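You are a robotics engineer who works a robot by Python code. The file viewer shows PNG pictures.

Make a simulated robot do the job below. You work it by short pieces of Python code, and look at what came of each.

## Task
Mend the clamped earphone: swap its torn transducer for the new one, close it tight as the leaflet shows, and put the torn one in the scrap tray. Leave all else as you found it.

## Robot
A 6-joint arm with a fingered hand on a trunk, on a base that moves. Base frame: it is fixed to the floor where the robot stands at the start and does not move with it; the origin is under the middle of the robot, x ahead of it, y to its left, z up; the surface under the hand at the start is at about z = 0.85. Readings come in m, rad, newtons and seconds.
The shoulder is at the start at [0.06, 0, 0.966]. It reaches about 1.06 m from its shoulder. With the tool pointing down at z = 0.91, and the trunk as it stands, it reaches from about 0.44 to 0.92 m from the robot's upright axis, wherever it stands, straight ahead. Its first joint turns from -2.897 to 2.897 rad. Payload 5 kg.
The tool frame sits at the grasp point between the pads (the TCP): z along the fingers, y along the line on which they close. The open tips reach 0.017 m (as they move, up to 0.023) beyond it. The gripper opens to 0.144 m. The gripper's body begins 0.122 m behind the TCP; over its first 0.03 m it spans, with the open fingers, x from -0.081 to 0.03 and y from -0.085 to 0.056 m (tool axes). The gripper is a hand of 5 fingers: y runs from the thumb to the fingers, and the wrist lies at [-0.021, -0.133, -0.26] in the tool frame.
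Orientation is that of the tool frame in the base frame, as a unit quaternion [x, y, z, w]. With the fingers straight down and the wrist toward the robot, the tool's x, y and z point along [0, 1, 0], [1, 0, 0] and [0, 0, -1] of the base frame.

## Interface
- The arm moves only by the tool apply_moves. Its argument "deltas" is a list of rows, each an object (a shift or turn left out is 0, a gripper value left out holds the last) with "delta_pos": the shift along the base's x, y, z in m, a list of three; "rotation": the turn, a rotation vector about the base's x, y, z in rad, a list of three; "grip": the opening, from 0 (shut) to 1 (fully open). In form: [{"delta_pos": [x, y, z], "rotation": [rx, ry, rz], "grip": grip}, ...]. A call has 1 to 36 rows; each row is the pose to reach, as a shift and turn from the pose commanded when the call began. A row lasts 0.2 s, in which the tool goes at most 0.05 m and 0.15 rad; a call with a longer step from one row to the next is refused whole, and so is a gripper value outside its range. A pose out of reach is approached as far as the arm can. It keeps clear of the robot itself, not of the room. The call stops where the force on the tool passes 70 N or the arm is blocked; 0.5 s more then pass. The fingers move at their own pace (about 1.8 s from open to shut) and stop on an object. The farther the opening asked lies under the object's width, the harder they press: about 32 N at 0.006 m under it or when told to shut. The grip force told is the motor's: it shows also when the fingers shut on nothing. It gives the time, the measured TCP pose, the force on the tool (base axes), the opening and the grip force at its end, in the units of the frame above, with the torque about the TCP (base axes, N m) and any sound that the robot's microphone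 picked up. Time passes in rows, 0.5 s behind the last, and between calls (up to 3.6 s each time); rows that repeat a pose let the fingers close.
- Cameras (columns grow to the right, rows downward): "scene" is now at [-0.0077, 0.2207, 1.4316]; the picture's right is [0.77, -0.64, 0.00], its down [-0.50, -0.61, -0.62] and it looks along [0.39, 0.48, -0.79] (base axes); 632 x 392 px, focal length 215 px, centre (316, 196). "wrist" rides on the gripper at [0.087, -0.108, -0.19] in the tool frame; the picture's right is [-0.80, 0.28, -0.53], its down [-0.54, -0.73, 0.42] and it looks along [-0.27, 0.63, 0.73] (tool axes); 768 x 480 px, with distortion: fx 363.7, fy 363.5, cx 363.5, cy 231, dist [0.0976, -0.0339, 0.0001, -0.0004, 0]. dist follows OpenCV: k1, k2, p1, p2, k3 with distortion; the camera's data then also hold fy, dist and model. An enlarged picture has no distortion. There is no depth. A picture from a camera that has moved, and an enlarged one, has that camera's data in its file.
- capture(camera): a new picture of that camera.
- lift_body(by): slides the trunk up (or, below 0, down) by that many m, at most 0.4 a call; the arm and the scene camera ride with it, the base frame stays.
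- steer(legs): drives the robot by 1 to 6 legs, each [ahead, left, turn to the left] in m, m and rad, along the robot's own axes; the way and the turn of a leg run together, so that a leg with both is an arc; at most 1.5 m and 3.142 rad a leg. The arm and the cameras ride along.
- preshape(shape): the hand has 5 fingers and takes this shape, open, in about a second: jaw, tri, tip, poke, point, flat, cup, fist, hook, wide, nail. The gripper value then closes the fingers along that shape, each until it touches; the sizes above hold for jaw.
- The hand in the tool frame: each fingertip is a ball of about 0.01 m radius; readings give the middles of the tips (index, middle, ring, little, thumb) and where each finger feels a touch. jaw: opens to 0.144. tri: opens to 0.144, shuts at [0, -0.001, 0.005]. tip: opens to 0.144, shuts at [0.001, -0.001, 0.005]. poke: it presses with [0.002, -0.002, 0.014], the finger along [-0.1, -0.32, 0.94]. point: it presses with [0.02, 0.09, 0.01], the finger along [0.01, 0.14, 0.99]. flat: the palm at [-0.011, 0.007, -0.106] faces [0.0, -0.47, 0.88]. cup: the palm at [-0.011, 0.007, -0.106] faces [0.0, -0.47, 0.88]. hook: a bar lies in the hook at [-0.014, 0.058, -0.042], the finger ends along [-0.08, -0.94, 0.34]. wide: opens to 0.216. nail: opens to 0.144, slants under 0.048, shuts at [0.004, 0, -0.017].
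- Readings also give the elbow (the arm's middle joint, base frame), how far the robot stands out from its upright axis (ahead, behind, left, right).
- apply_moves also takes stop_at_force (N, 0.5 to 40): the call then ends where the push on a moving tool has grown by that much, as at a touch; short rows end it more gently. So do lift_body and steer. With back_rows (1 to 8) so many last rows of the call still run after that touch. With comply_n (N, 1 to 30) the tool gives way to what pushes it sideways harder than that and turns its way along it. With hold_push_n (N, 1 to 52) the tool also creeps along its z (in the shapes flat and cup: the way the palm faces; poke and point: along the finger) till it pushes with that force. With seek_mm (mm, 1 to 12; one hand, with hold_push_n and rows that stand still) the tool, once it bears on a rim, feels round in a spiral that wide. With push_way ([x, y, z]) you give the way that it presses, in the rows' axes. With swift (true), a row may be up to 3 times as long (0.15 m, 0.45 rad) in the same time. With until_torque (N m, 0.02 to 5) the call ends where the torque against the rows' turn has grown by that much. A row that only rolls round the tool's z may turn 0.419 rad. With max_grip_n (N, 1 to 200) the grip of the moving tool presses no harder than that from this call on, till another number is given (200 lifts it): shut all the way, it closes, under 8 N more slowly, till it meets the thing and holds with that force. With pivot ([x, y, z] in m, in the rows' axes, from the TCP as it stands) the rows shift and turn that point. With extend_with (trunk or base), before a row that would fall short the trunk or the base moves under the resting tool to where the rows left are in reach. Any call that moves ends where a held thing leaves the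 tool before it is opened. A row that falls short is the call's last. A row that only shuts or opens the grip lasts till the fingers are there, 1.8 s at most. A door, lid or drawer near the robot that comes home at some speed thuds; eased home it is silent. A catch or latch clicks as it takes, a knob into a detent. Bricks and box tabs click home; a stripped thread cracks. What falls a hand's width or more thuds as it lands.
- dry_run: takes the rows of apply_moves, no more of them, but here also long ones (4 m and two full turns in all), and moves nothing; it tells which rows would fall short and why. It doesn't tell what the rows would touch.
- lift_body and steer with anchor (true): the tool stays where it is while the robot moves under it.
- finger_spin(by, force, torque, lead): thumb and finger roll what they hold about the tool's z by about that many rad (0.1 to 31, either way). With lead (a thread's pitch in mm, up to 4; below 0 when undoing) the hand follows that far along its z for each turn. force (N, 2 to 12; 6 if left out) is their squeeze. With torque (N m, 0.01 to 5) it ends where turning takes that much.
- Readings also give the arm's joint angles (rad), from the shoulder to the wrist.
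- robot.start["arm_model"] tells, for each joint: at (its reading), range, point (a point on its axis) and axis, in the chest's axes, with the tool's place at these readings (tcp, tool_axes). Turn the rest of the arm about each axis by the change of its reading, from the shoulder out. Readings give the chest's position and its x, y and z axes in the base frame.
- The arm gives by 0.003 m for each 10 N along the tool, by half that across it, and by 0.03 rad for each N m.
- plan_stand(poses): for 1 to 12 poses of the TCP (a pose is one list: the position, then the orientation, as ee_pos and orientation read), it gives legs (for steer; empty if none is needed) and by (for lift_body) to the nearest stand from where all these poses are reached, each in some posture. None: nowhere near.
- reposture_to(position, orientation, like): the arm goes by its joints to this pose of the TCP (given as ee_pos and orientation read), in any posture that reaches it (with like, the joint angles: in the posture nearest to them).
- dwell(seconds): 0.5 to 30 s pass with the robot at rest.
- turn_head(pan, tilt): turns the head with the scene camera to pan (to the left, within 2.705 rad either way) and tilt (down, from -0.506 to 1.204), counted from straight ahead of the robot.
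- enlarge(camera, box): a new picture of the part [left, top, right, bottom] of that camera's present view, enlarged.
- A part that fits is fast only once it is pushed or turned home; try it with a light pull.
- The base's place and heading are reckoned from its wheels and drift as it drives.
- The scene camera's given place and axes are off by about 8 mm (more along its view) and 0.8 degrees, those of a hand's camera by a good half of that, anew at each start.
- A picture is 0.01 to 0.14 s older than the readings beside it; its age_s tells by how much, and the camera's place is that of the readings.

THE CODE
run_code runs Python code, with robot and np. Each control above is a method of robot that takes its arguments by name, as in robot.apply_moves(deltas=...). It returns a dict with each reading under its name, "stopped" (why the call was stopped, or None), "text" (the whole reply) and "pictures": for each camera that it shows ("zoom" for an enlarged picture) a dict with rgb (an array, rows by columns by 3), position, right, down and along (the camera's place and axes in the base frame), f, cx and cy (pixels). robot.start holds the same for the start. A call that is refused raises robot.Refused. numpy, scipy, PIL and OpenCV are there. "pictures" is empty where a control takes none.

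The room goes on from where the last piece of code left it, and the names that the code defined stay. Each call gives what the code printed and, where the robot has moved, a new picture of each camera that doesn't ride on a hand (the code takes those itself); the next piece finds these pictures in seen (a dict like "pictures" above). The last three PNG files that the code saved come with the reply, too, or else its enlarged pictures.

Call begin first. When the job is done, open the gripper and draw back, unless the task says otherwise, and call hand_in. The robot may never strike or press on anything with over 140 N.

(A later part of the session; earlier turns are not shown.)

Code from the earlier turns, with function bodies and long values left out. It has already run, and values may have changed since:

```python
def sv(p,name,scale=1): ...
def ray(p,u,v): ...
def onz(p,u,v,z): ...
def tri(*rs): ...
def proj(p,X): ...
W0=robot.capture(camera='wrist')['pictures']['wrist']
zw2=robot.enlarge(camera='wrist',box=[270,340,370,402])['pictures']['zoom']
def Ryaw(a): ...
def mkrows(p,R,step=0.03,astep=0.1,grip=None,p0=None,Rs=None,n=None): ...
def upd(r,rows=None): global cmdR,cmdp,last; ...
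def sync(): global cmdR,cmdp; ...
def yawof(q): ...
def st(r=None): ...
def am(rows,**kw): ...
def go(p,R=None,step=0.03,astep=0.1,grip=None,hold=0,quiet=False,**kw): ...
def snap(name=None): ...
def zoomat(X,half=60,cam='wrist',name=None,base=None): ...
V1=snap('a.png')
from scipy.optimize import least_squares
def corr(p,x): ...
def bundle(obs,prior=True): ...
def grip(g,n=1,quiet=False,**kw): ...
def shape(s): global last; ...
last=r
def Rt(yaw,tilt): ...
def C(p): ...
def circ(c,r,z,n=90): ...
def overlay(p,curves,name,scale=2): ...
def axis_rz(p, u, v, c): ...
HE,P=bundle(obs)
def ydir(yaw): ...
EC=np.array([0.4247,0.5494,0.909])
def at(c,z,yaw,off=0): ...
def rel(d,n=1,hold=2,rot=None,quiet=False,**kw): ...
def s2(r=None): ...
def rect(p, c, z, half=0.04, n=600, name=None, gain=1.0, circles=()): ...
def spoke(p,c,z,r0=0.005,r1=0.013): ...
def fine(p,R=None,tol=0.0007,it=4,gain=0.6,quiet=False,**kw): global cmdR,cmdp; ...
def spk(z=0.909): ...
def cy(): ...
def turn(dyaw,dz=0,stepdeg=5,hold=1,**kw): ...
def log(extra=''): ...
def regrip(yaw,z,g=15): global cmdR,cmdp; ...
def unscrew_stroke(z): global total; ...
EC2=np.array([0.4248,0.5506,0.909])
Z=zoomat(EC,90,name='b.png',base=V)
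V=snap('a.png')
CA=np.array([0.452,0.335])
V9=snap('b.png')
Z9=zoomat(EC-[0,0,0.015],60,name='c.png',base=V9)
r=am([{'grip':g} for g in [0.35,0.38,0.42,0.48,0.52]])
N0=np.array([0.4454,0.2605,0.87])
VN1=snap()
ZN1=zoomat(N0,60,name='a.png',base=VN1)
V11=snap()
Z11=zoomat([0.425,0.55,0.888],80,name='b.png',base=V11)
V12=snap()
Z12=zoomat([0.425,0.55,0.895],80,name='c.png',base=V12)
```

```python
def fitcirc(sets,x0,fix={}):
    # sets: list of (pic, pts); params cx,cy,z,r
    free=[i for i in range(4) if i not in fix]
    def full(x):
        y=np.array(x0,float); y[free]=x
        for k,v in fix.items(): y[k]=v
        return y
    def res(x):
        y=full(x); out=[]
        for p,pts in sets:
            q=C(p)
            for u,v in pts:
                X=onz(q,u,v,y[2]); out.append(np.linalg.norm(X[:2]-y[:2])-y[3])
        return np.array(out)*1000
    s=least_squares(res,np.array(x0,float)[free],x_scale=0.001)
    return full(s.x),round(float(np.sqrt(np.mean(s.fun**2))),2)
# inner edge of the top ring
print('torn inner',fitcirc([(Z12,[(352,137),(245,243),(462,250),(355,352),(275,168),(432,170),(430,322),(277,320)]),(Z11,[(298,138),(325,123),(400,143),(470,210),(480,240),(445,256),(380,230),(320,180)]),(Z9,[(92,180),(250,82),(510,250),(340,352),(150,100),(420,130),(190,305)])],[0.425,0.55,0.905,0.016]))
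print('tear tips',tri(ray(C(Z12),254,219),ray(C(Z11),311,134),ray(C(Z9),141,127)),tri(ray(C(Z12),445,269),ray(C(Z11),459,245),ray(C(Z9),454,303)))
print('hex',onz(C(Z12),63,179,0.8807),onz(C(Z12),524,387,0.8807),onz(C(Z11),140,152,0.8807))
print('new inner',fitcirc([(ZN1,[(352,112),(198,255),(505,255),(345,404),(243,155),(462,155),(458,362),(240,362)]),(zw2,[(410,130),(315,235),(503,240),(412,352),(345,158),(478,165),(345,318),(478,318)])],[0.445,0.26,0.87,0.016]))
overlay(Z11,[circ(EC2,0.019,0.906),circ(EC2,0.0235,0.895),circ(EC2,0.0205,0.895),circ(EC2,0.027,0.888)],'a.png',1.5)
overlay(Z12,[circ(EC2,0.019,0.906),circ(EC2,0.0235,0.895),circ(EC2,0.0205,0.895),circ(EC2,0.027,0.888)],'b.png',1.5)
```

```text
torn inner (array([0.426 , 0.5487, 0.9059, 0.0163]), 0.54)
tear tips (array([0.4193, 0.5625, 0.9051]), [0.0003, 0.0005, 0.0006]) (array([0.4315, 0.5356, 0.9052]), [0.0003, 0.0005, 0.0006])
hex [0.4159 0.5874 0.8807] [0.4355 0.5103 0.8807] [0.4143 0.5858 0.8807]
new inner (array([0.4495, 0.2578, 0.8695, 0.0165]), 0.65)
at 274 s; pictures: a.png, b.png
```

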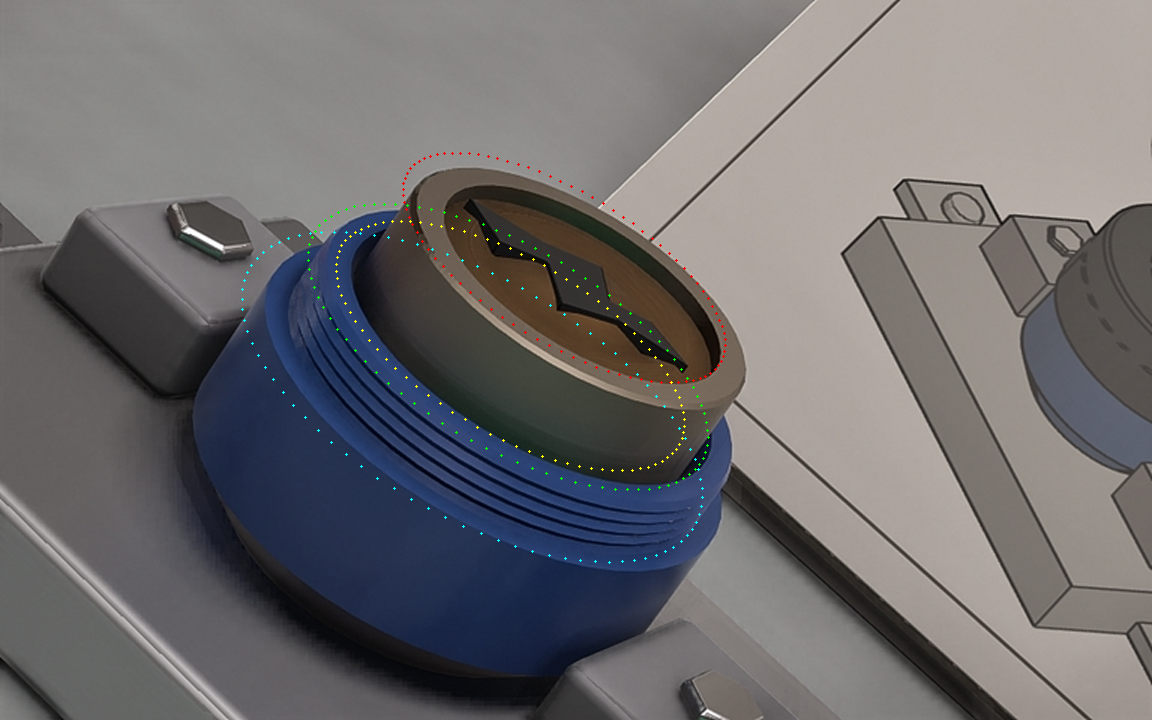

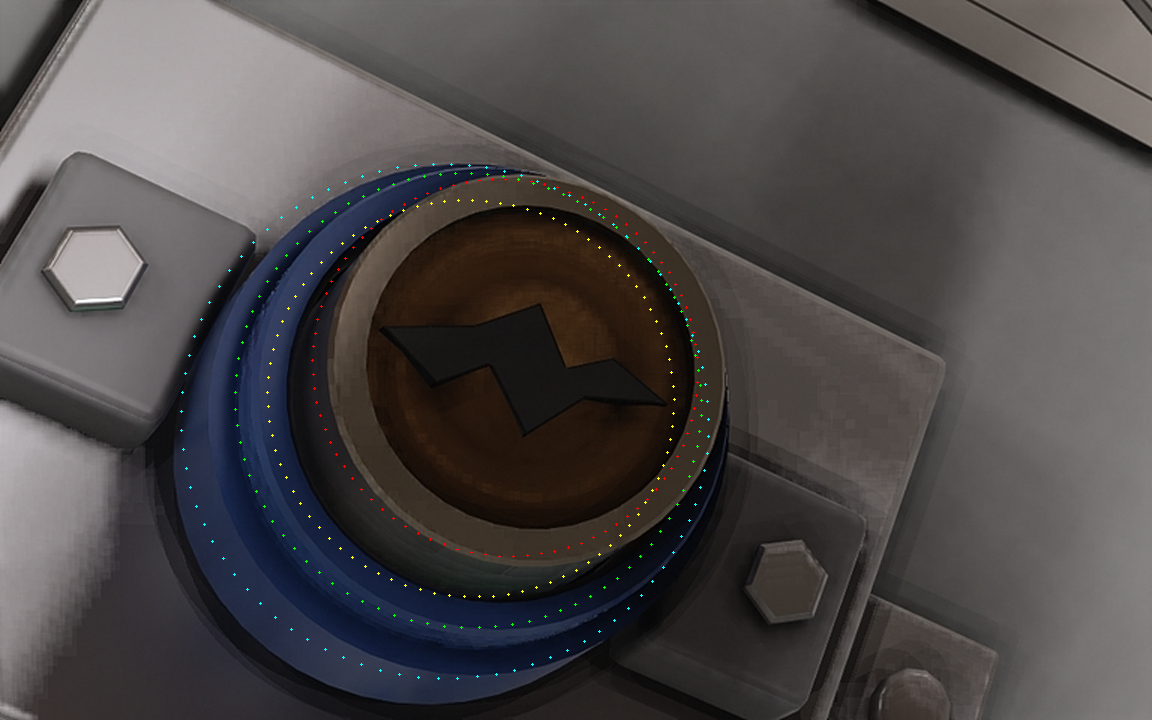

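```python
for uv in [(92,123),(184,108),(240,187),(158,221)]: print(onz(C(V1),*uv,0.875))
TC=np.array([0.4252,0.5498,0.906])
go(at(TC,0.95,15),15,grip=0.37,hold=2)
go(at(TC,0.925,15,-0.001),15,step=0.01,hold=1)
fine(at(TC,0.925,15,-0.001),15)
r=rel([0,0,0.9078-last['ee_pos'][2]],n=8,hold=1,stop_at_force=3)
fine(at(TC,0.9078,15,-0.001),15)
print(last['fingertips'])
V=snap(); Z=zoomat(TC,90,name='a.png',base=V)
r=grip(0.1,n=3,max_grip_n=10); print(r['text'])
V=snap(); Z=zoomat(TC,90,name='b.png',base=V)
zoomat(EC,30,cam='scene',name='c.png');
```

```text
[0.3334 0.7863 0.875 ]
[0.4279 0.8079 0.875 ]
[0.453  0.6936 0.875 ]
[0.3564 0.6674 0.875 ]
pos [0.4266, 0.5498, 0.9506] yaw 14.95 [0.0012 0.0016] F [0.9, -0.2, -0.5] T [-0.03, 0.01, -0.02] open 0.0522 gf 0.0 stop None
pos [0.4256, 0.5502, 0.9258] yaw 14.86 [0.0012 0.0016] F [-0.3, -0.6, 0.1] T [0.01, -0.03, 0.01] open 0.0539 gf 0.0 stop None
pos [0.424, 0.549, 0.9244] yaw 14.86 F [0.1, -0.2, -0.4] T [0.0, 0.0, 0.01] open 0.0539 gf 0.0 stop None []
pos [0.4256, 0.5511, 0.9087] yaw 14.86 F [0.0, 0.5, 0.2] T [0.0, 0.04, 0.0] open 0.0539 gf 0.0 stop None []
pos [0.4243, 0.5491, 0.908] yaw 14.86 F [-0.5, 0.5, 0.4] T [-0.01, 0.03, 0.0] open 0.0539 gf 0.0 stop None []
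[[0.0117, 0.0369, 0.0057], [-0.0136, 0.0367, 0.0053], [-0.0355, -0.0099, -0.0777], [-0.0513, -0.0122, -0.0869], [-0.0001, -0.0373, 0.0044]]
pos [0.4248, 0.5491, 0.9077] yaw 14.86 [0.004 0.002] F [2.3, 0.0, 0.1] T [-0.02, -0.03, -0.02] open 0.0337 gf 10.1 stop None
t: 282.5
ee_pos: [0.4248, 0.5491, 0.9077]
orientation: [0.61, 0.793, 0.002, 0.001]
wrist_force: [2.3, 0.0, 0.1]
mean force: [1.3, -0.14, 0.12]
torque: [-0.02, -0.03, -0.02]
opening: 0.0337
grasp_force: 10.1
shape: tri
fingertips: [[0.0127, 0.0266, 0.0062], [-0.0125, 0.0261, 0.0061], [-0.035, -0.0085, -0.0895], [-0.0523, -0.0084, -0.0983], [0.0005, -0.0266, 0.0044]]
touch: [[0.0087, 0.0202, 0.0056], [-0.0068, 0.0223, 0.014], -, -, [0.0016, -0.0196, 0.0055]]
joint angles: [-1.117, 0.332, 0.0, 1.627, -0.925, 0.979, 0.967]
elbow: [0.1278, 0.138, 1.2844]
joints allow a turn about the tool's z of: [1.396, -0.698]
trunk travel left (down, up): [-0.375, 0.215]
robot x, y, heading: [-0.0022, 0.0018, 0.001]
stands out: [0.509, 0.319, 0.619, 0.319]
chest position: [0.0007, 0.0024, 0.9654]
chest axes: [[1.0, 0.0, -0.0005], [0.0, 1.0, -0.0019], [0.0005, 0.0019, 1.0]]
head pan, tilt: [0.883, 0.902]
at 282 s; pictures: scene, a.png, b.png, c.png
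```

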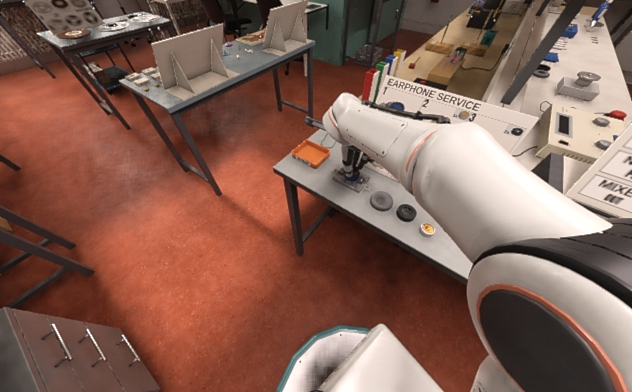

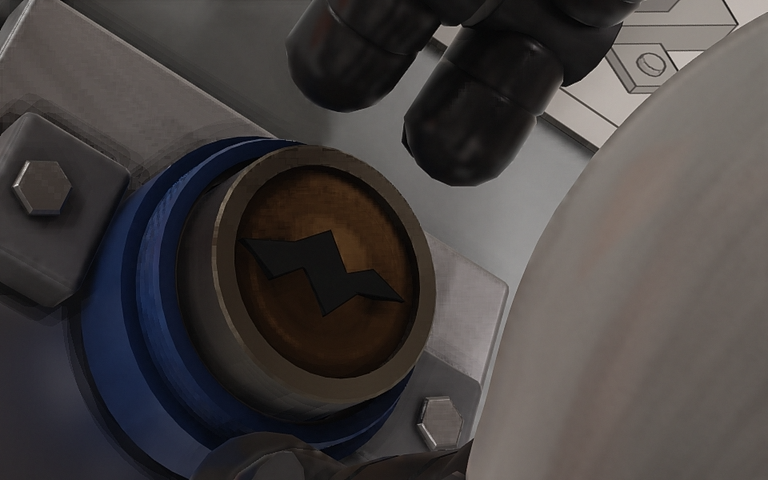

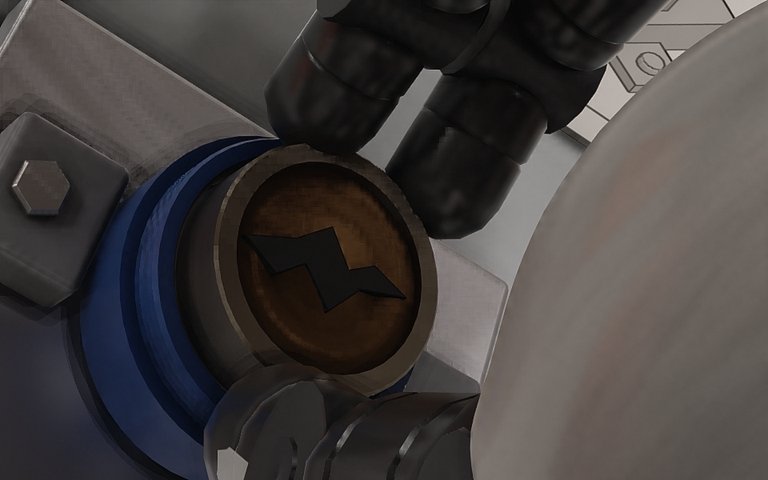

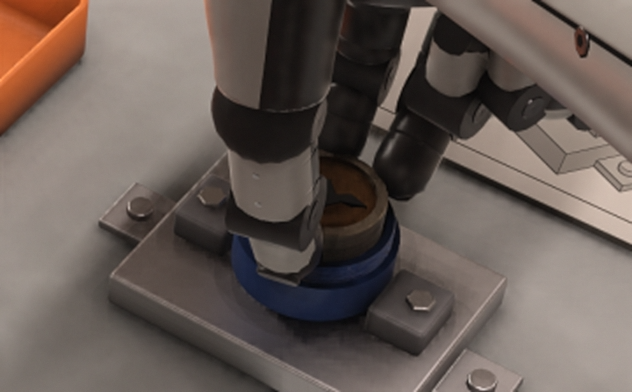

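```python
for i in range(4):
    r=rel([0,0,0.001],hold=2); print(r.get('touch'))
    if r['stopped']: break
V=snap(); Z=zoomat(TC,90,name='b.png',base=V)
```

```text
pos [0.4248, 0.5491, 0.908] yaw 14.86 F [1.54, -0.81, -1.27] T [0.01, -0.03, -0.01] open 0.0336 gf 9.9 stop None []
[[0.009, 0.0197, 0.0059], [-0.0078, 0.0211, 0.0146], None, None, [0.0026, -0.0188, 0.005]]
pos [0.4224, 0.549, 0.9099] yaw 14.86 F [0.28, 0.02, -0.63] T [-0.01, 0.0, 0.0] open 0.0329 gf 9.8 stop None []
[[0.0092, 0.0198, 0.0064], [-0.0085, 0.0173, 0.0054], None, None, [0.0014, -0.0199, 0.005]]
pos [0.4226, 0.5489, 0.9097] yaw 14.86 F [0.21, -0.02, -0.67] T [-0.01, 0.02, 0.0] open 0.0329 gf 9.9 stop None []
[[0.0093, 0.0198, 0.0062], [-0.008, 0.0178, 0.0052], None, None, [0.001, -0.0187, 0.0054]]
pos [0.4234, 0.5486, 0.9114] yaw 14.86 F [-0.05, 0.1, -0.51] T [0.02, 0.03, 0.0] open 0.0329 gf 10.1 stop None []
[[0.0092, 0.0198, 0.0063], [-0.0089, 0.0176, 0.0049], None, None, [0.0015, -0.0183, 0.0043]]
at 285 s; pictures: scene, b.png
```

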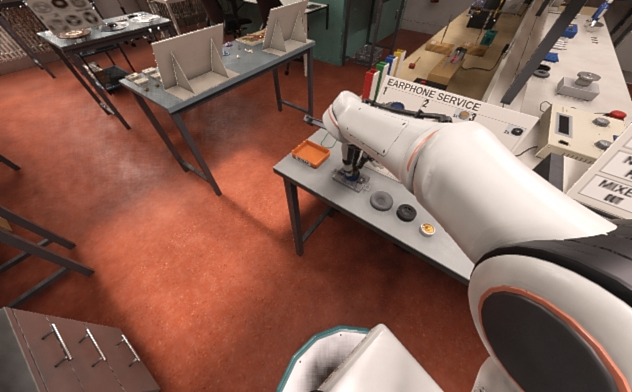

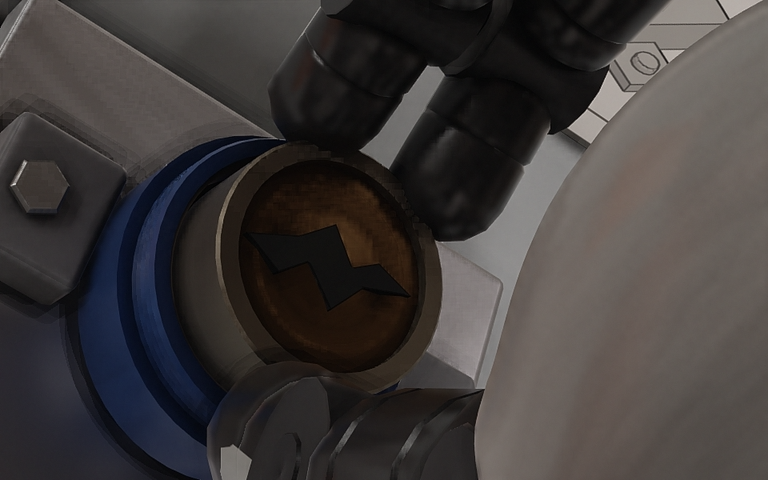

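```python
r=rel([0.0005,0.0005,0.02],n=10,hold=1,stop_at_force=5); print(r.get('touch'))
V=snap(); Ztorn_held=zoomat(last['ee_pos'],90,name='a.png',base=V)
sync()
go(at(TC,0.96,15),15,step=0.01)
TR=np.array([0.393,0.738])
rows=mkrows(at(TR,0.885,0),Ryaw(70),n=10); print(robot.dry_run(deltas=rows)['text'])
go(at(TR,0.95,0),70,step=0.02,hold=2); print(last.get('touch'))
V13=snap('b.png'); zoomat([*TR,0.88],50,cam='scene',name='c.png');
```

```text
pos [0.4247, 0.5498, 0.9313] yaw 14.95 F [0.0, -1.1, -0.8] T [0.0, 0.0, -0.02] open 0.033 gf 10.1 stop None []
[[0.0089, 0.0202, 0.0058], [-0.0093, 0.0187, 0.0052], None, None, [0.0015, -0.0185, 0.0053]]
pos [0.4251, 0.5496, 0.962] yaw 14.95 [0.0012 0.0016] F [0.9, -0.1, -1.0] T [0.01, -0.02, -0.03] open 0.033 gf 10.0 stop None
every row is in reach
fingertips at the last pose, as now bent (base frame): [[0.391, 0.767, 0.88], [0.412, 0.757, 0.881], [0.423, 0.72, 0.979], [0.439, 0.713, 0.986], [0.383, 0.712, 0.882]]
pos [0.3911, 0.7369, 0.9491] yaw 69.85 [-0.002   0.0003] F [0.0, -0.1, -0.7] T [-0.05, 0.01, 0.0] open 0.0328 gf 10.3 stop None
[[0.0089, 0.0197, 0.0058], [-0.0089, 0.0177, 0.0051], None, None, [0.0012, -0.0187, 0.0053]]
at 291 s; pictures: scene, a.png, b.png, c.png
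```

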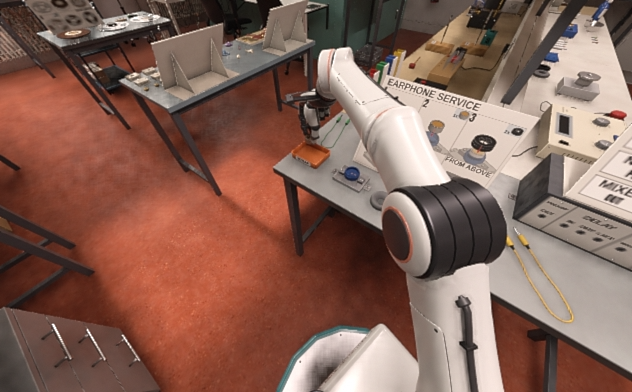

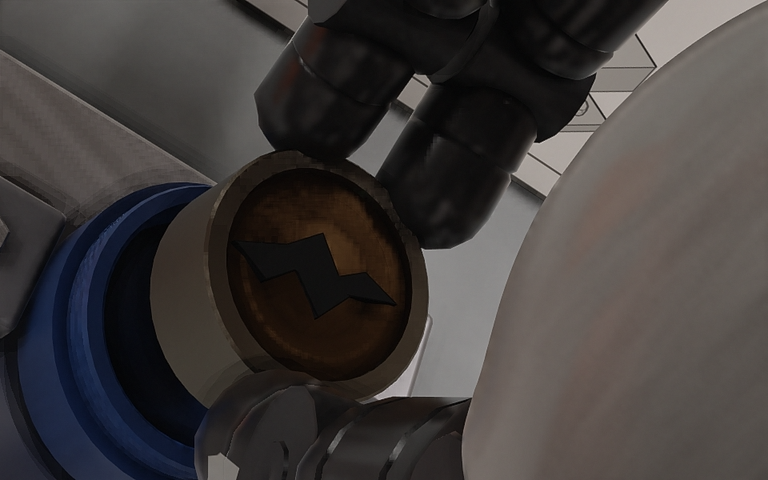

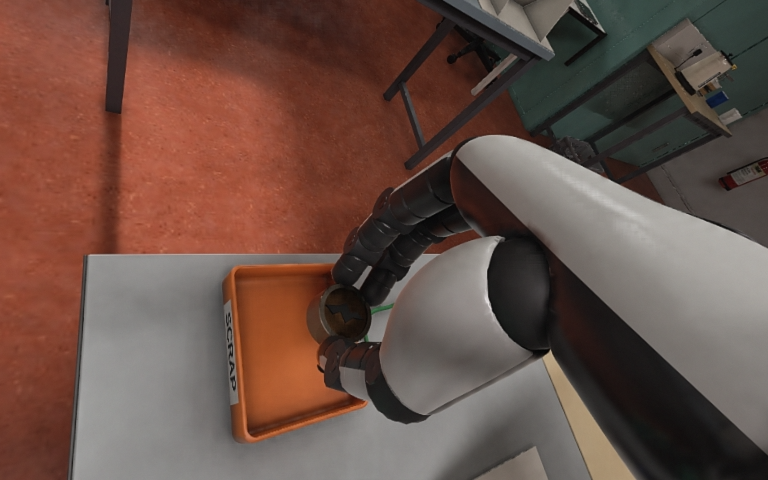

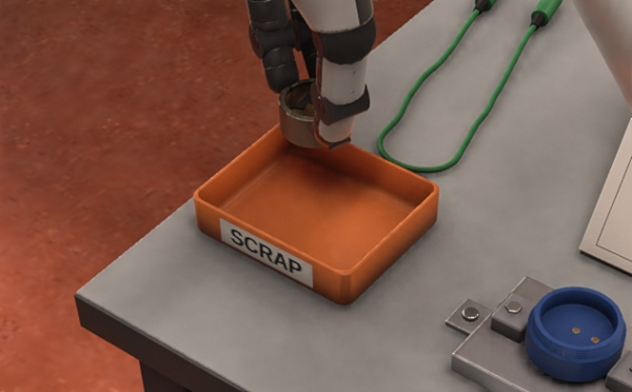

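```python
print(tri(ray(C(V13),248,440),ray(C(V1),158,221)),tri(ray(C(V13),233,268),ray(C(V1),92,123)))
go(at(TR,0.895,0),70,step=0.012,hold=1,stop_at_force=4)
r=go(at(TR,0.868,0),70,step=0.001,stop_at_force=2.5); print(r.get('touch'))
snap('a.png')
r=am([{'grip':g} for g in [0.25,0.28,0.32,0.34]]); s2()
go(at(TR,0.96,0),70,step=0.012,hold=1)
snap('b.png'); zoomat([*TR,0.88],50,cam='scene',name='c.png');
```

```text
(array([0.3607, 0.6699, 0.8712]), [0.0033, 0.0033]) (array([0.3316, 0.7801, 0.8832]), [0.0002, 0.0002])
pos [0.392, 0.7374, 0.8936] yaw 69.85 [-0.002   0.0003] F [-0.4, -0.5, 0.0] T [0.01, -0.01, -0.01] open 0.0328 gf 10.0 stop None
pos [0.392, 0.7382, 0.8789] yaw 69.85 [-0.002   0.0003] F [0.3, -0.1, 0.7] T [-0.03, 0.02, -0.01] open 0.0315 gf 10.7 stop stopped in row 21: the force on the tool changed by as much as was asked; the commanded pose now lies on the row's line, as far along as the tool got
[[0.0087, 0.0191, 0.0053], [-0.009, 0.0167, 0.0048], None, None, [0.0011, -0.0194, 0.0048]]
pos [0.392, 0.7382, 0.8789] yaw 69.85 F [0.0, -0.13, 0.25] T [0.02, -0.06, -0.01] open 0.0486 gf 0.0 stop None []
pos [0.3949, 0.7368, 0.9599] yaw 69.72 [-0.0016  0.0023] F [-0.8, 0.0, 0.2] T [0.02, -0.03, 0.02] open 0.0488 gf 0.0 stop None
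at 303 s; pictures: scene, a.png, b.png, c.png
```

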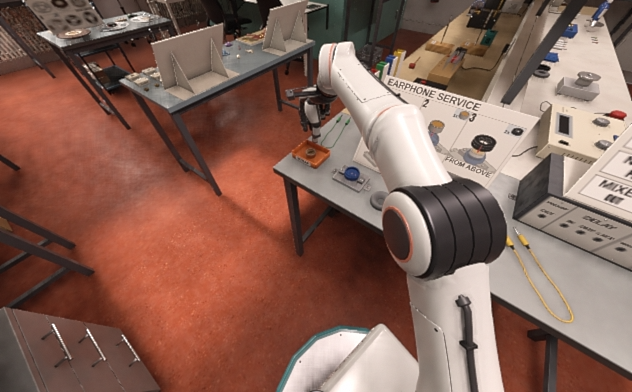

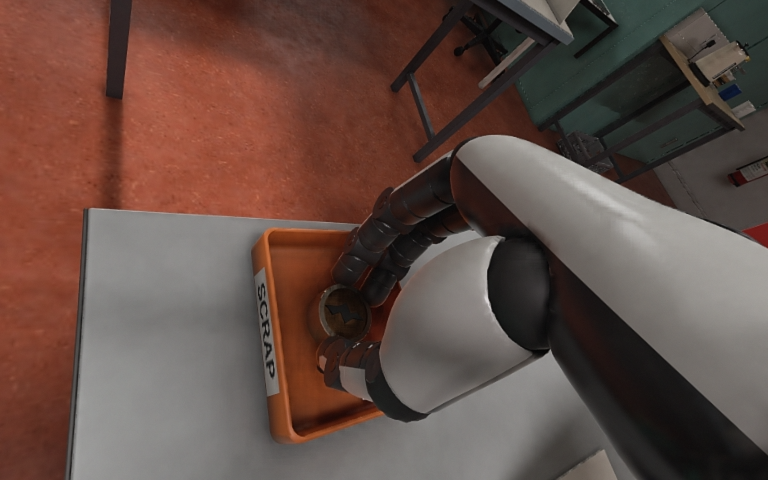

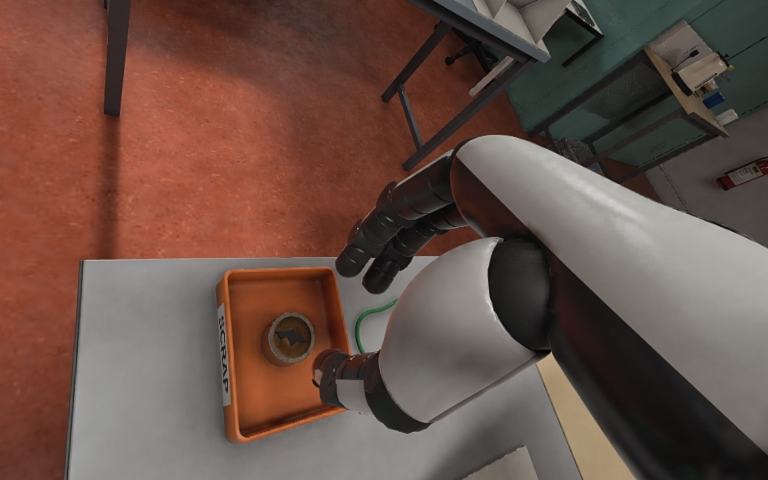

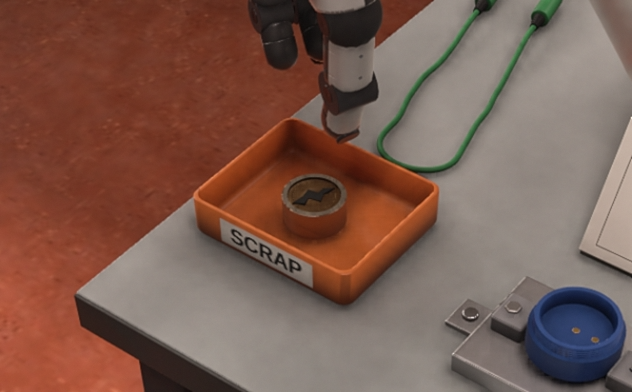

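```python
go([0.42,0.60,0.98],35,hold=0)
go([0.435,0.51,0.96],15,hold=2)
V14=snap(); Z14=zoomat([0.425,0.55,0.89],70,name='a.png',base=V14)
N0=np.array([0.4495,0.2578,0.87])
go([0.44,0.28,0.96],15,hold=0)
go([0.43,0.17,0.90],15,hold=2)
VN2=snap(); ZN2=zoomat(N0-[0,0,0.008],60,name='b.png',base=VN2)
go([0.44,0.19,0.93],15,hold=0)
go(at(N0,0.915,15),15,hold=2,grip=0.4)
VN3=snap(); ZN3=zoomat(N0-[0,0,0.008],60,name='c.png',base=VN3)
```

```text
pos [0.42, 0.6006, 0.9799] yaw 34.97 [0.0009 0.0018] F [-0.5, -0.3, 0.4] T [-0.03, 0.0, 0.01] open 0.0488 gf 0.1 stop None
pos [0.4357, 0.5106, 0.9601] yaw 14.95 [0.0068 0.0023] F [0.1, 1.2, 0.8] T [-0.01, 0.02, 0.0] open 0.0488 gf 0.0 stop None
pos [0.4417, 0.2784, 0.9592] yaw 15.11 [0.0049 0.0064] F [1.0, -0.1, 0.5] T [0.01, 0.02, -0.01] open 0.0488 gf 0.1 stop None
pos [0.4297, 0.1698, 0.8999] yaw 15.11 [0.0065 0.0051] F [1.2, -0.2, 0.5] T [0.06, -0.02, 0.03] open 0.0488 gf 0.1 stop None
pos [0.4424, 0.1884, 0.9295] yaw 15.11 [0.004 0.002] F [-0.6, 0.2, 0.5] T [0.0, -0.05, -0.01] open 0.0488 gf 0.1 stop None
pos [0.4489, 0.2568, 0.915] yaw 14.95 [0.004 0.002] F [0.4, -0.2, 0.3] T [-0.01, 0.0, -0.01] open 0.0569 gf 0.1 stop None
at 312 s; pictures: scene, a.png, b.png, c.png
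```

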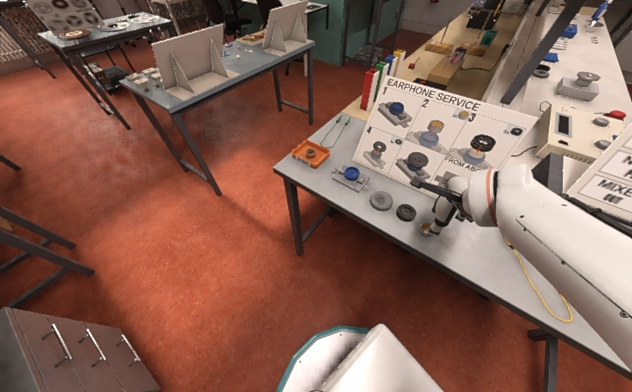

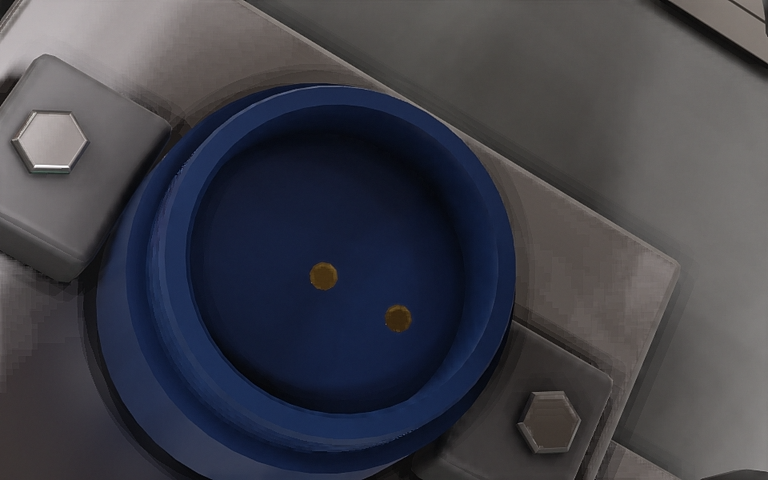

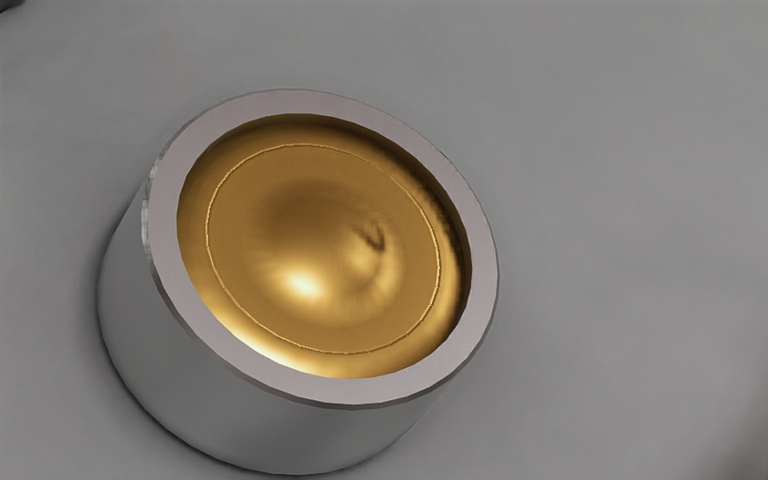

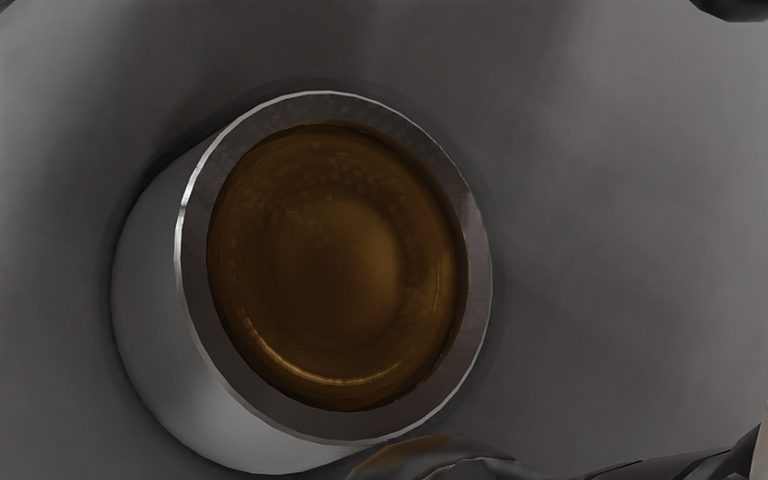

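```python
n1=(ZN1,[(352,112),(198,255),(505,255),(345,404),(243,155),(462,155),(458,362),(240,362)])
n2=(ZN2,[(297,113),(177,215),(471,275),(350,378),(205,150),(420,160),(440,345),(235,337)])
n3=(ZN3,[(320,123),(207,250),(467,275),(350,411),(240,158),(430,170),(430,375),(250,365)])
y,e=fitcirc([n1,n2,n3],[0.4495,0.2578,0.87,0.0163]); print(y,e)
for n in (n1,n2,n3): print(fitcirc([n],y,{2:y[2]}))
NC=y.copy()
print('bottom',fitcirc([(ZN2,[(98,300),(120,380),(200,452),(300,474)])],[y[0],y[1],0.85,0.0197],{0:y[0],1:y[1],3:0.0197}))
print('bottom',fitcirc([(ZN3,[(111,290),(135,390),(200,457),(270,475)])],[y[0],y[1],0.85,0.0197],{0:y[0],1:y[1],3:0.0197}))
print('outer',fitcirc([(ZN3,[(320,91),(174,260),(492,290),(350,446)])],y,{2:y[2]}))
print('bore',fitcirc([(Z14,[(335,104),(187,255),(498,260),(345,414),(230,150),(450,148),(455,370),(232,368)])],[0.425,0.55,0.895,0.02],{2:0.895}))
print('hex',(onz(C(Z14),50,140,0.8807)+onz(C(Z14),549,421,0.8807))/2, 'pin',onz(C(Z14),323,276,0.884))
```

```text
[0.4488 0.2576 0.8724 0.0163] 0.38
(array([0.4493, 0.2578, 0.8724, 0.0164]), 0.04)
(array([0.4489, 0.2577, 0.8724, 0.0163]), 0.06)
(array([0.4481, 0.2574, 0.8724, 0.0162]), 0.14)
bottom (array([0.4488, 0.2576, 0.8531, 0.0197]), 0.15)
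bottom (array([0.4488, 0.2576, 0.8513, 0.0197]), 0.46)
outer (array([0.4479, 0.2575, 0.8724, 0.0198]), 0.03)
bore (array([0.4267, 0.5486, 0.895 , 0.0212]), 0.12)
hex [0.4257 0.5488 0.8807] pin [0.4267 0.5485 0.884 ]
at 312 s; pictures: none, as the robot has not moved
```

```python
NC=np.array([0.4482,0.2578,0.8724])
go(at(NC,0.89,15,-0.001),15,step=0.01,hold=1)
fine(at(NC,0.89,15,-0.001),15)
r=rel([0,0,0.8743-last['ee_pos'][2]],n=8,hold=1,stop_at_force=3)
fine(at(NC,0.8743,15,-0.001),15)
V=snap(); Z=zoomat(NC,90,name='a.png',base=V)
r=grip(0.1,n=3,max_grip_n=10); print(r['touch'],r['fingertips'])
V=snap(); Z=zoomat(NC,90,name='b.png',base=V)
```

```text
pos [0.4484, 0.2553, 0.8908] yaw 15.11 [0.004 0.002] F [0.1, -0.3, -0.5] T [-0.01, 0.02, -0.02] open 0.0569 gf 0.1 stop None
pos [0.4476, 0.2586, 0.8899] yaw 14.95 F [-0.5, -0.8, -0.2] T [0.01, 0.0, 0.01] open 0.0569 gf 0.1 stop None []
pos [0.4473, 0.2568, 0.8749] yaw 14.95 F [-0.5, 0.3, 0.0] T [-0.02, -0.02, 0.03] open 0.0569 gf 0.1 stop None []
pos [0.4479, 0.2581, 0.8753] yaw 14.95 F [0.8, -0.5, 0.3] T [0.03, -0.01, 0.02] open 0.0569 gf 0.1 stop None []
pos [0.4469, 0.2565, 0.874] yaw 14.95 [0.004 0.002] F [-0.5, 0.0, -0.2] T [0.0, -0.03, -0.01] open 0.0336 gf 6.5 stop None
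[[0.0089, 0.0193, 0.0053], [-0.008, 0.0181, 0.0049], None, None, [0.0004, -0.0191, 0.0038]] [[0.0118, 0.0266, 0.0062], [-0.0116, 0.0256, 0.0048], [-0.0349, -0.0083, -0.0895], [-0.0521, -0.0087, -0.0983], [0.0005, -0.0274, 0.0038]]
at 321 s; pictures: scene, a.png, b.png
```

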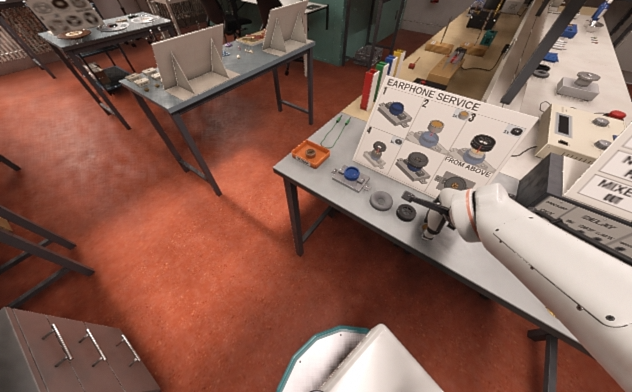

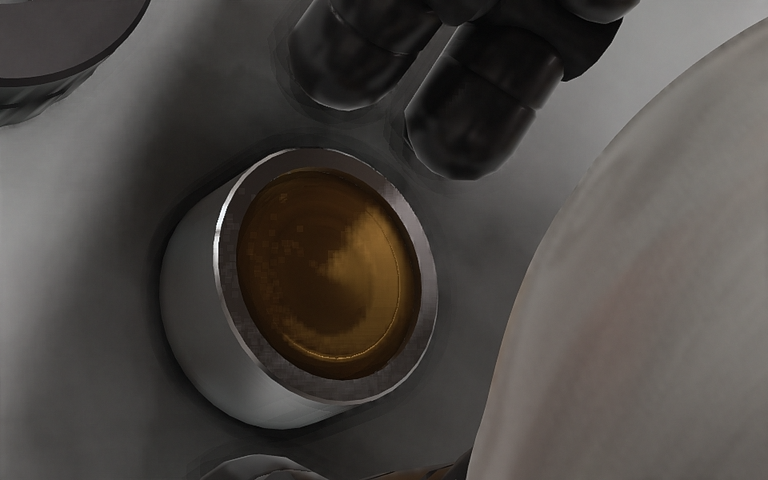

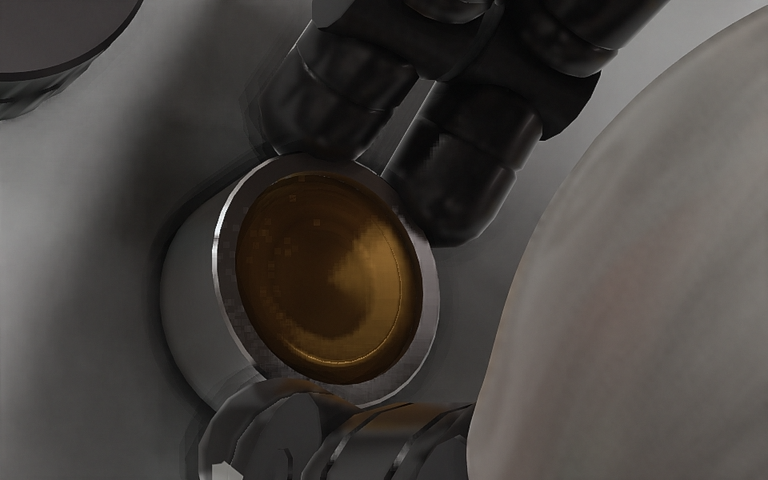

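```python
r=grip(0.1,n=3,max_grip_n=10); print(r['touch'])
new_grasp=dict(pos=np.array(last['ee_pos']))
V=snap(); Zn_tab=zoomat(last['ee_pos'],90,base=V)
r=rel([0,0,0.02],n=5,hold=1); print(r.get('touch'))
sync()
go(at(NC,0.955,15),15,step=0.015)
go(at(EC2,0.955,15,-0.001),15,step=0.02,hold=1)
go(at(EC2,0.926,15,-0.001),15,step=0.006,hold=1,stop_at_force=3)
fine(at(EC2,0.926,15,-0.001),15); print(last.get('touch'))
V=snap(); Zi=zoomat(np.array(last['ee_pos'])-[0,0,0.015],90,name='a.png',base=V)
Si=zoomat(EC,25,cam='scene',name='b.png')
```

```text
pos [0.4469, 0.2565, 0.874] yaw 14.95 [0.004 0.002] F [0.4, 0.1, 1.0] T [-0.01, 0.0, 0.02] open 0.0332 gf 7.3 stop None
[[0.0087, 0.0194, 0.0057], [-0.0075, 0.0182, 0.0058], None, None, [0.0007, -0.0191, 0.0036]]
pos [0.4472, 0.256, 0.8954] yaw 14.95 F [0.6, 0.2, -1.0] T [0.04, 0.0, 0.0] open 0.0338 gf 9.9 stop None []
[[0.0089, 0.019, 0.0055], [-0.0099, 0.0167, 0.005], None, None, [0.0005, -0.0193, 0.0043]]
pos [0.4488, 0.2588, 0.954] yaw 15.11 [ 0.0007 -0.0056] F [-0.2, -0.2, -0.2] T [-0.02, 0.04, -0.01] open 0.0338 gf 9.7 stop None
pos [0.4246, 0.5525, 0.9525] yaw 15.27 [-0.0016  0.0012] F [0.5, -0.4, -0.4] T [-0.04, -0.02, -0.03] open 0.0338 gf 9.8 stop None
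pos [0.4241, 0.5508, 0.925] yaw 15.37 [-0.0016  0.0012] F [-0.6, 0.0, -0.2] T [0.0, -0.01, 0.01] open 0.0338 gf 10.2 stop None
pos [0.4221, 0.5501, 0.9245] yaw 15.37 F [0.3, -0.2, -0.4] T [0.01, 0.01, 0.0] open 0.0333 gf 9.9 stop None []
[[0.0095, 0.0189, 0.0062], [-0.0077, 0.0166, 0.0048], None, None, [0.0006, -0.0199, 0.0034]]
at 333 s; pictures: scene, a.png, b.png
```

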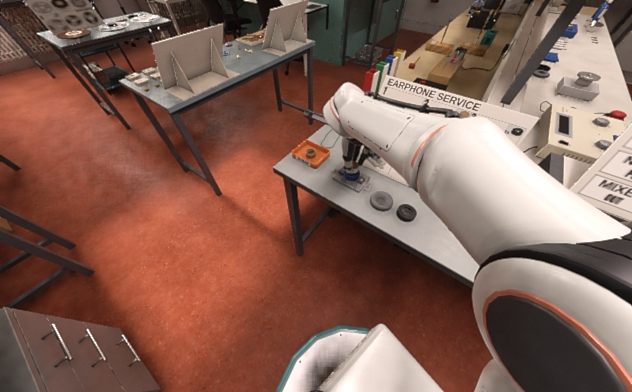

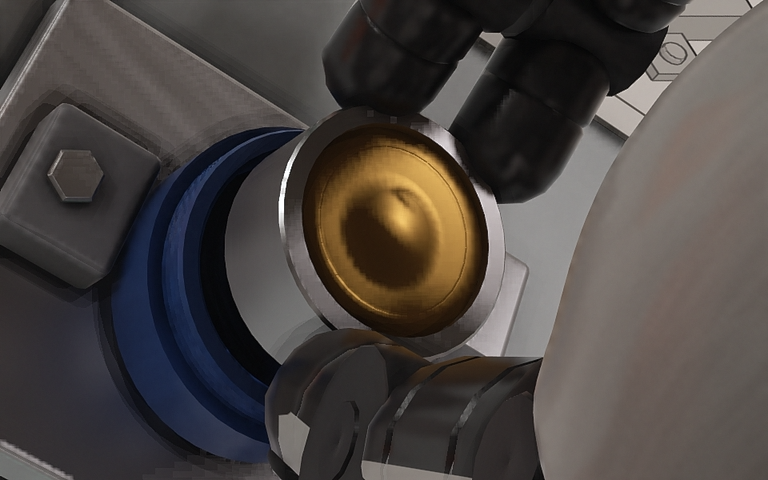

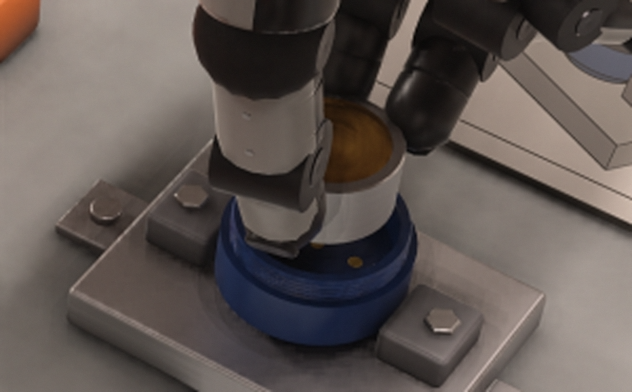

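```python
zt=last['ee_pos'][2]-0.0016
print('top',fitcirc([(Zi,[(385,123),(302,215),(488,245),(410,336),(328,145),(455,160),(465,310),(330,295)])],[0.424,0.55,zt,0.0163],{2:zt}))
print('bot',fitcirc([(Zi,[(224,245),(235,200),(235,305),(270,355)])],[0.424,0.55,zt-0.0205,0.0198],{2:zt-0.0205,3:0.0198}))
print('hexL',onz(C(Zi),76,176,0.881)-P['hL'])
rect(Zi,EC2,0.895,name='a.png',gain=2.0,circles=[0.0212,0.0245],half=0.035,n=700);
```

```text
top (array([0.4277, 0.5483, 0.9229, 0.0164]), 0.07)
bot (array([0.4279, 0.5479, 0.9024, 0.0198]), 0.05)
hexL [ 0.003  -0.0019 -0.    ]
at 333 s; pictures: a.png
```

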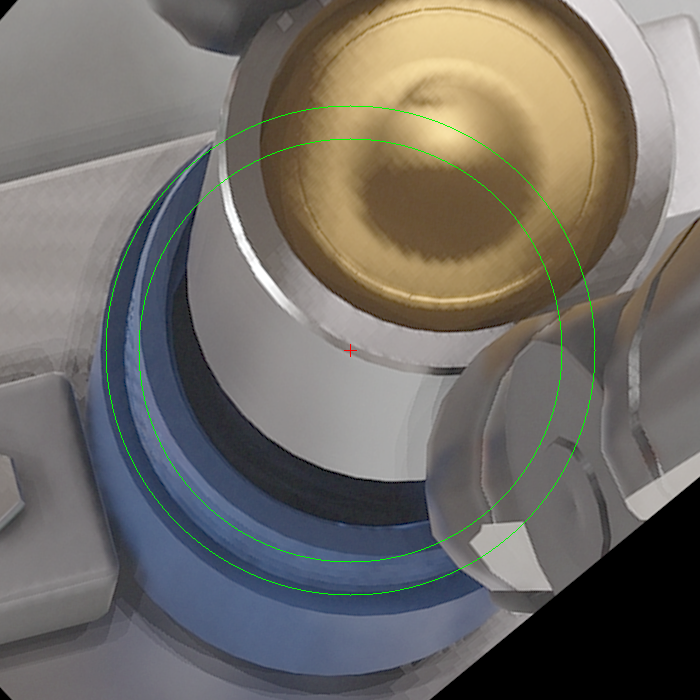

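```python
r=rel([0.0003,0,-0.011],n=11,hold=1,stop_at_force=2.5); print(r.get('touch'))
V=snap(); Zi=zoomat(np.array(last['ee_pos'])-[0,0,0.015],90,name='a.png',base=V)
Si=zoomat(EC,25,cam='scene',name='b.png')
```

```text
pos [0.4234, 0.549, 0.915] yaw 15.37 F [-0.2, 0.0, -1.1] T [-0.02, -0.02, 0.02] open 0.0333 gf 10.6 stop None []
[[0.0089, 0.0193, 0.0061], [-0.0081, 0.0175, 0.0055], None, None, [0.001, -0.0197, 0.0046]]
at 335 s; pictures: scene, a.png, b.png
```

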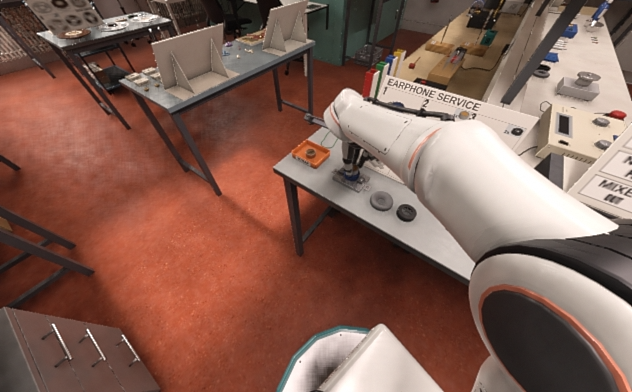

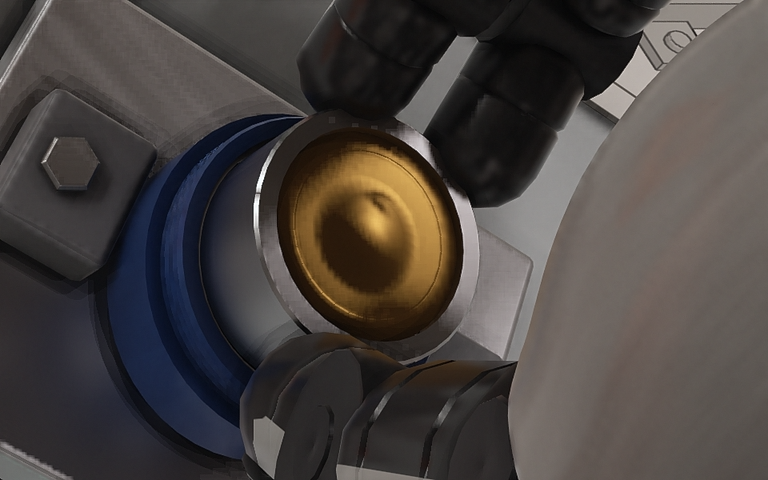

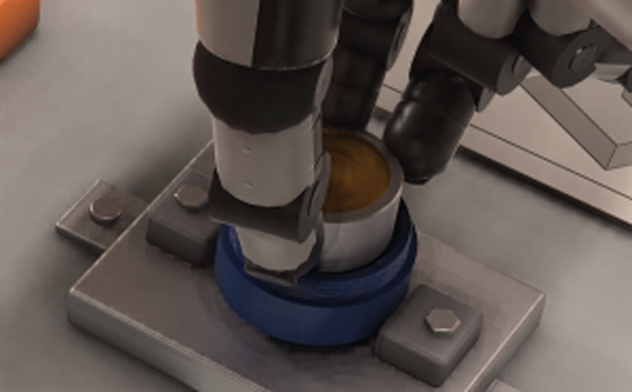

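```python
r=rel([0,0,-0.012],n=15,hold=1,stop_at_force=3); print(r.get('touch'))
V=snap(); Zi=zoomat(np.array(last['ee_pos'])-[0,0,0.01],90,name='a.png',base=V)
Si=zoomat(EC,25,cam='scene',name='b.png')
```

```text
pos [0.4247, 0.5516, 0.9083] yaw 15.27 F [1.1, -0.3, 0.8] T [-0.04, -0.04, 0.04] open 0.0334 gf 10.4 stop stopped in row 11: the force on the tool changed by as much as was asked; the commanded pose now lies on the row's line, as far along as the tool got []
[[0.0093, 0.0177, 0.0061], [-0.0104, 0.0183, 0.0092], None, None, [0.0006, -0.0202, 0.0039]]
at 338 s; pictures: scene, a.png, b.png
```

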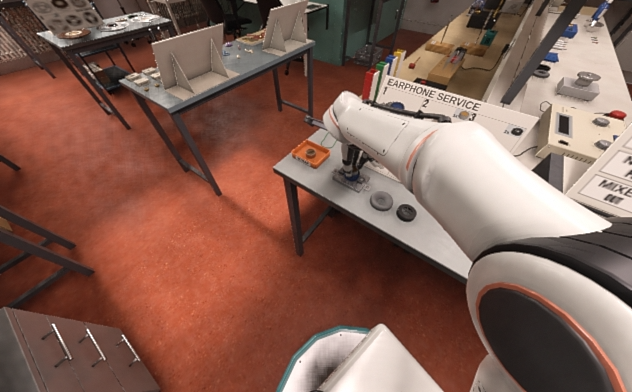

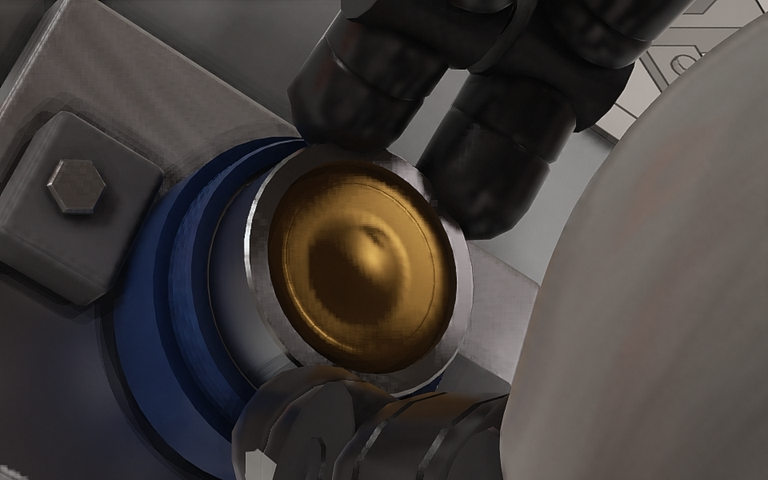

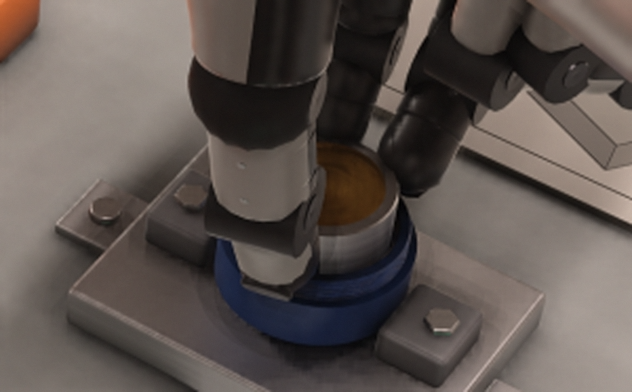

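```python
r=am([{'grip':g} for g in [0.25,0.28,0.32,0.36]]); s2()
sync()
go(at(EC2,0.96,15),15,step=0.01)
go([0.43,0.50,0.96],10,hold=2)
V15=snap(); Z15=zoomat([0.425,0.55,0.895],80,name='b.png',base=V15)
go([0.43,0.45,0.97],30,hold=0)
go([0.42,0.45,0.925],Rt(40,35),hold=2,astep=0.07)
V16=snap(); Z16=zoomat([0.425,0.55,0.888],80,name='a.png',base=V16)
```

```text
pos [0.4245, 0.5518, 0.9082] yaw 15.37 F [0.26, -0.41, 0.25] T [-0.02, -0.03, 0.03] open 0.0503 gf 0.0 stop None []
pos [0.4235, 0.5506, 0.9603] yaw 14.86 [-0.004 -0.002] F [0.3, -0.8, -0.1] T [0.01, 0.0, 0.02] open 0.0503 gf 0.1 stop None
pos [0.4286, 0.4992, 0.9604] yaw 9.66 [-0.0013 -0.0015] F [0.3, 0.1, -0.8] T [0.0, 0.01, 0.01] open 0.0505 gf 0.0 stop None
pos [0.4298, 0.4498, 0.9718] yaw 29.74 [ 0.0045 -0.0003] F [0.2, -0.2, 0.4] T [-0.03, -0.04, 0.02] open 0.0505 gf 0.1 stop None
pos [0.4207, 0.4494, 0.927] yaw 39.87 [0.4393 0.3675] F [-0.9, 0.2, 0.3] T [0.0, 0.03, -0.05] open 0.0505 gf 0.1 stop None
at 346 s; pictures: scene, b.png, a.png
```

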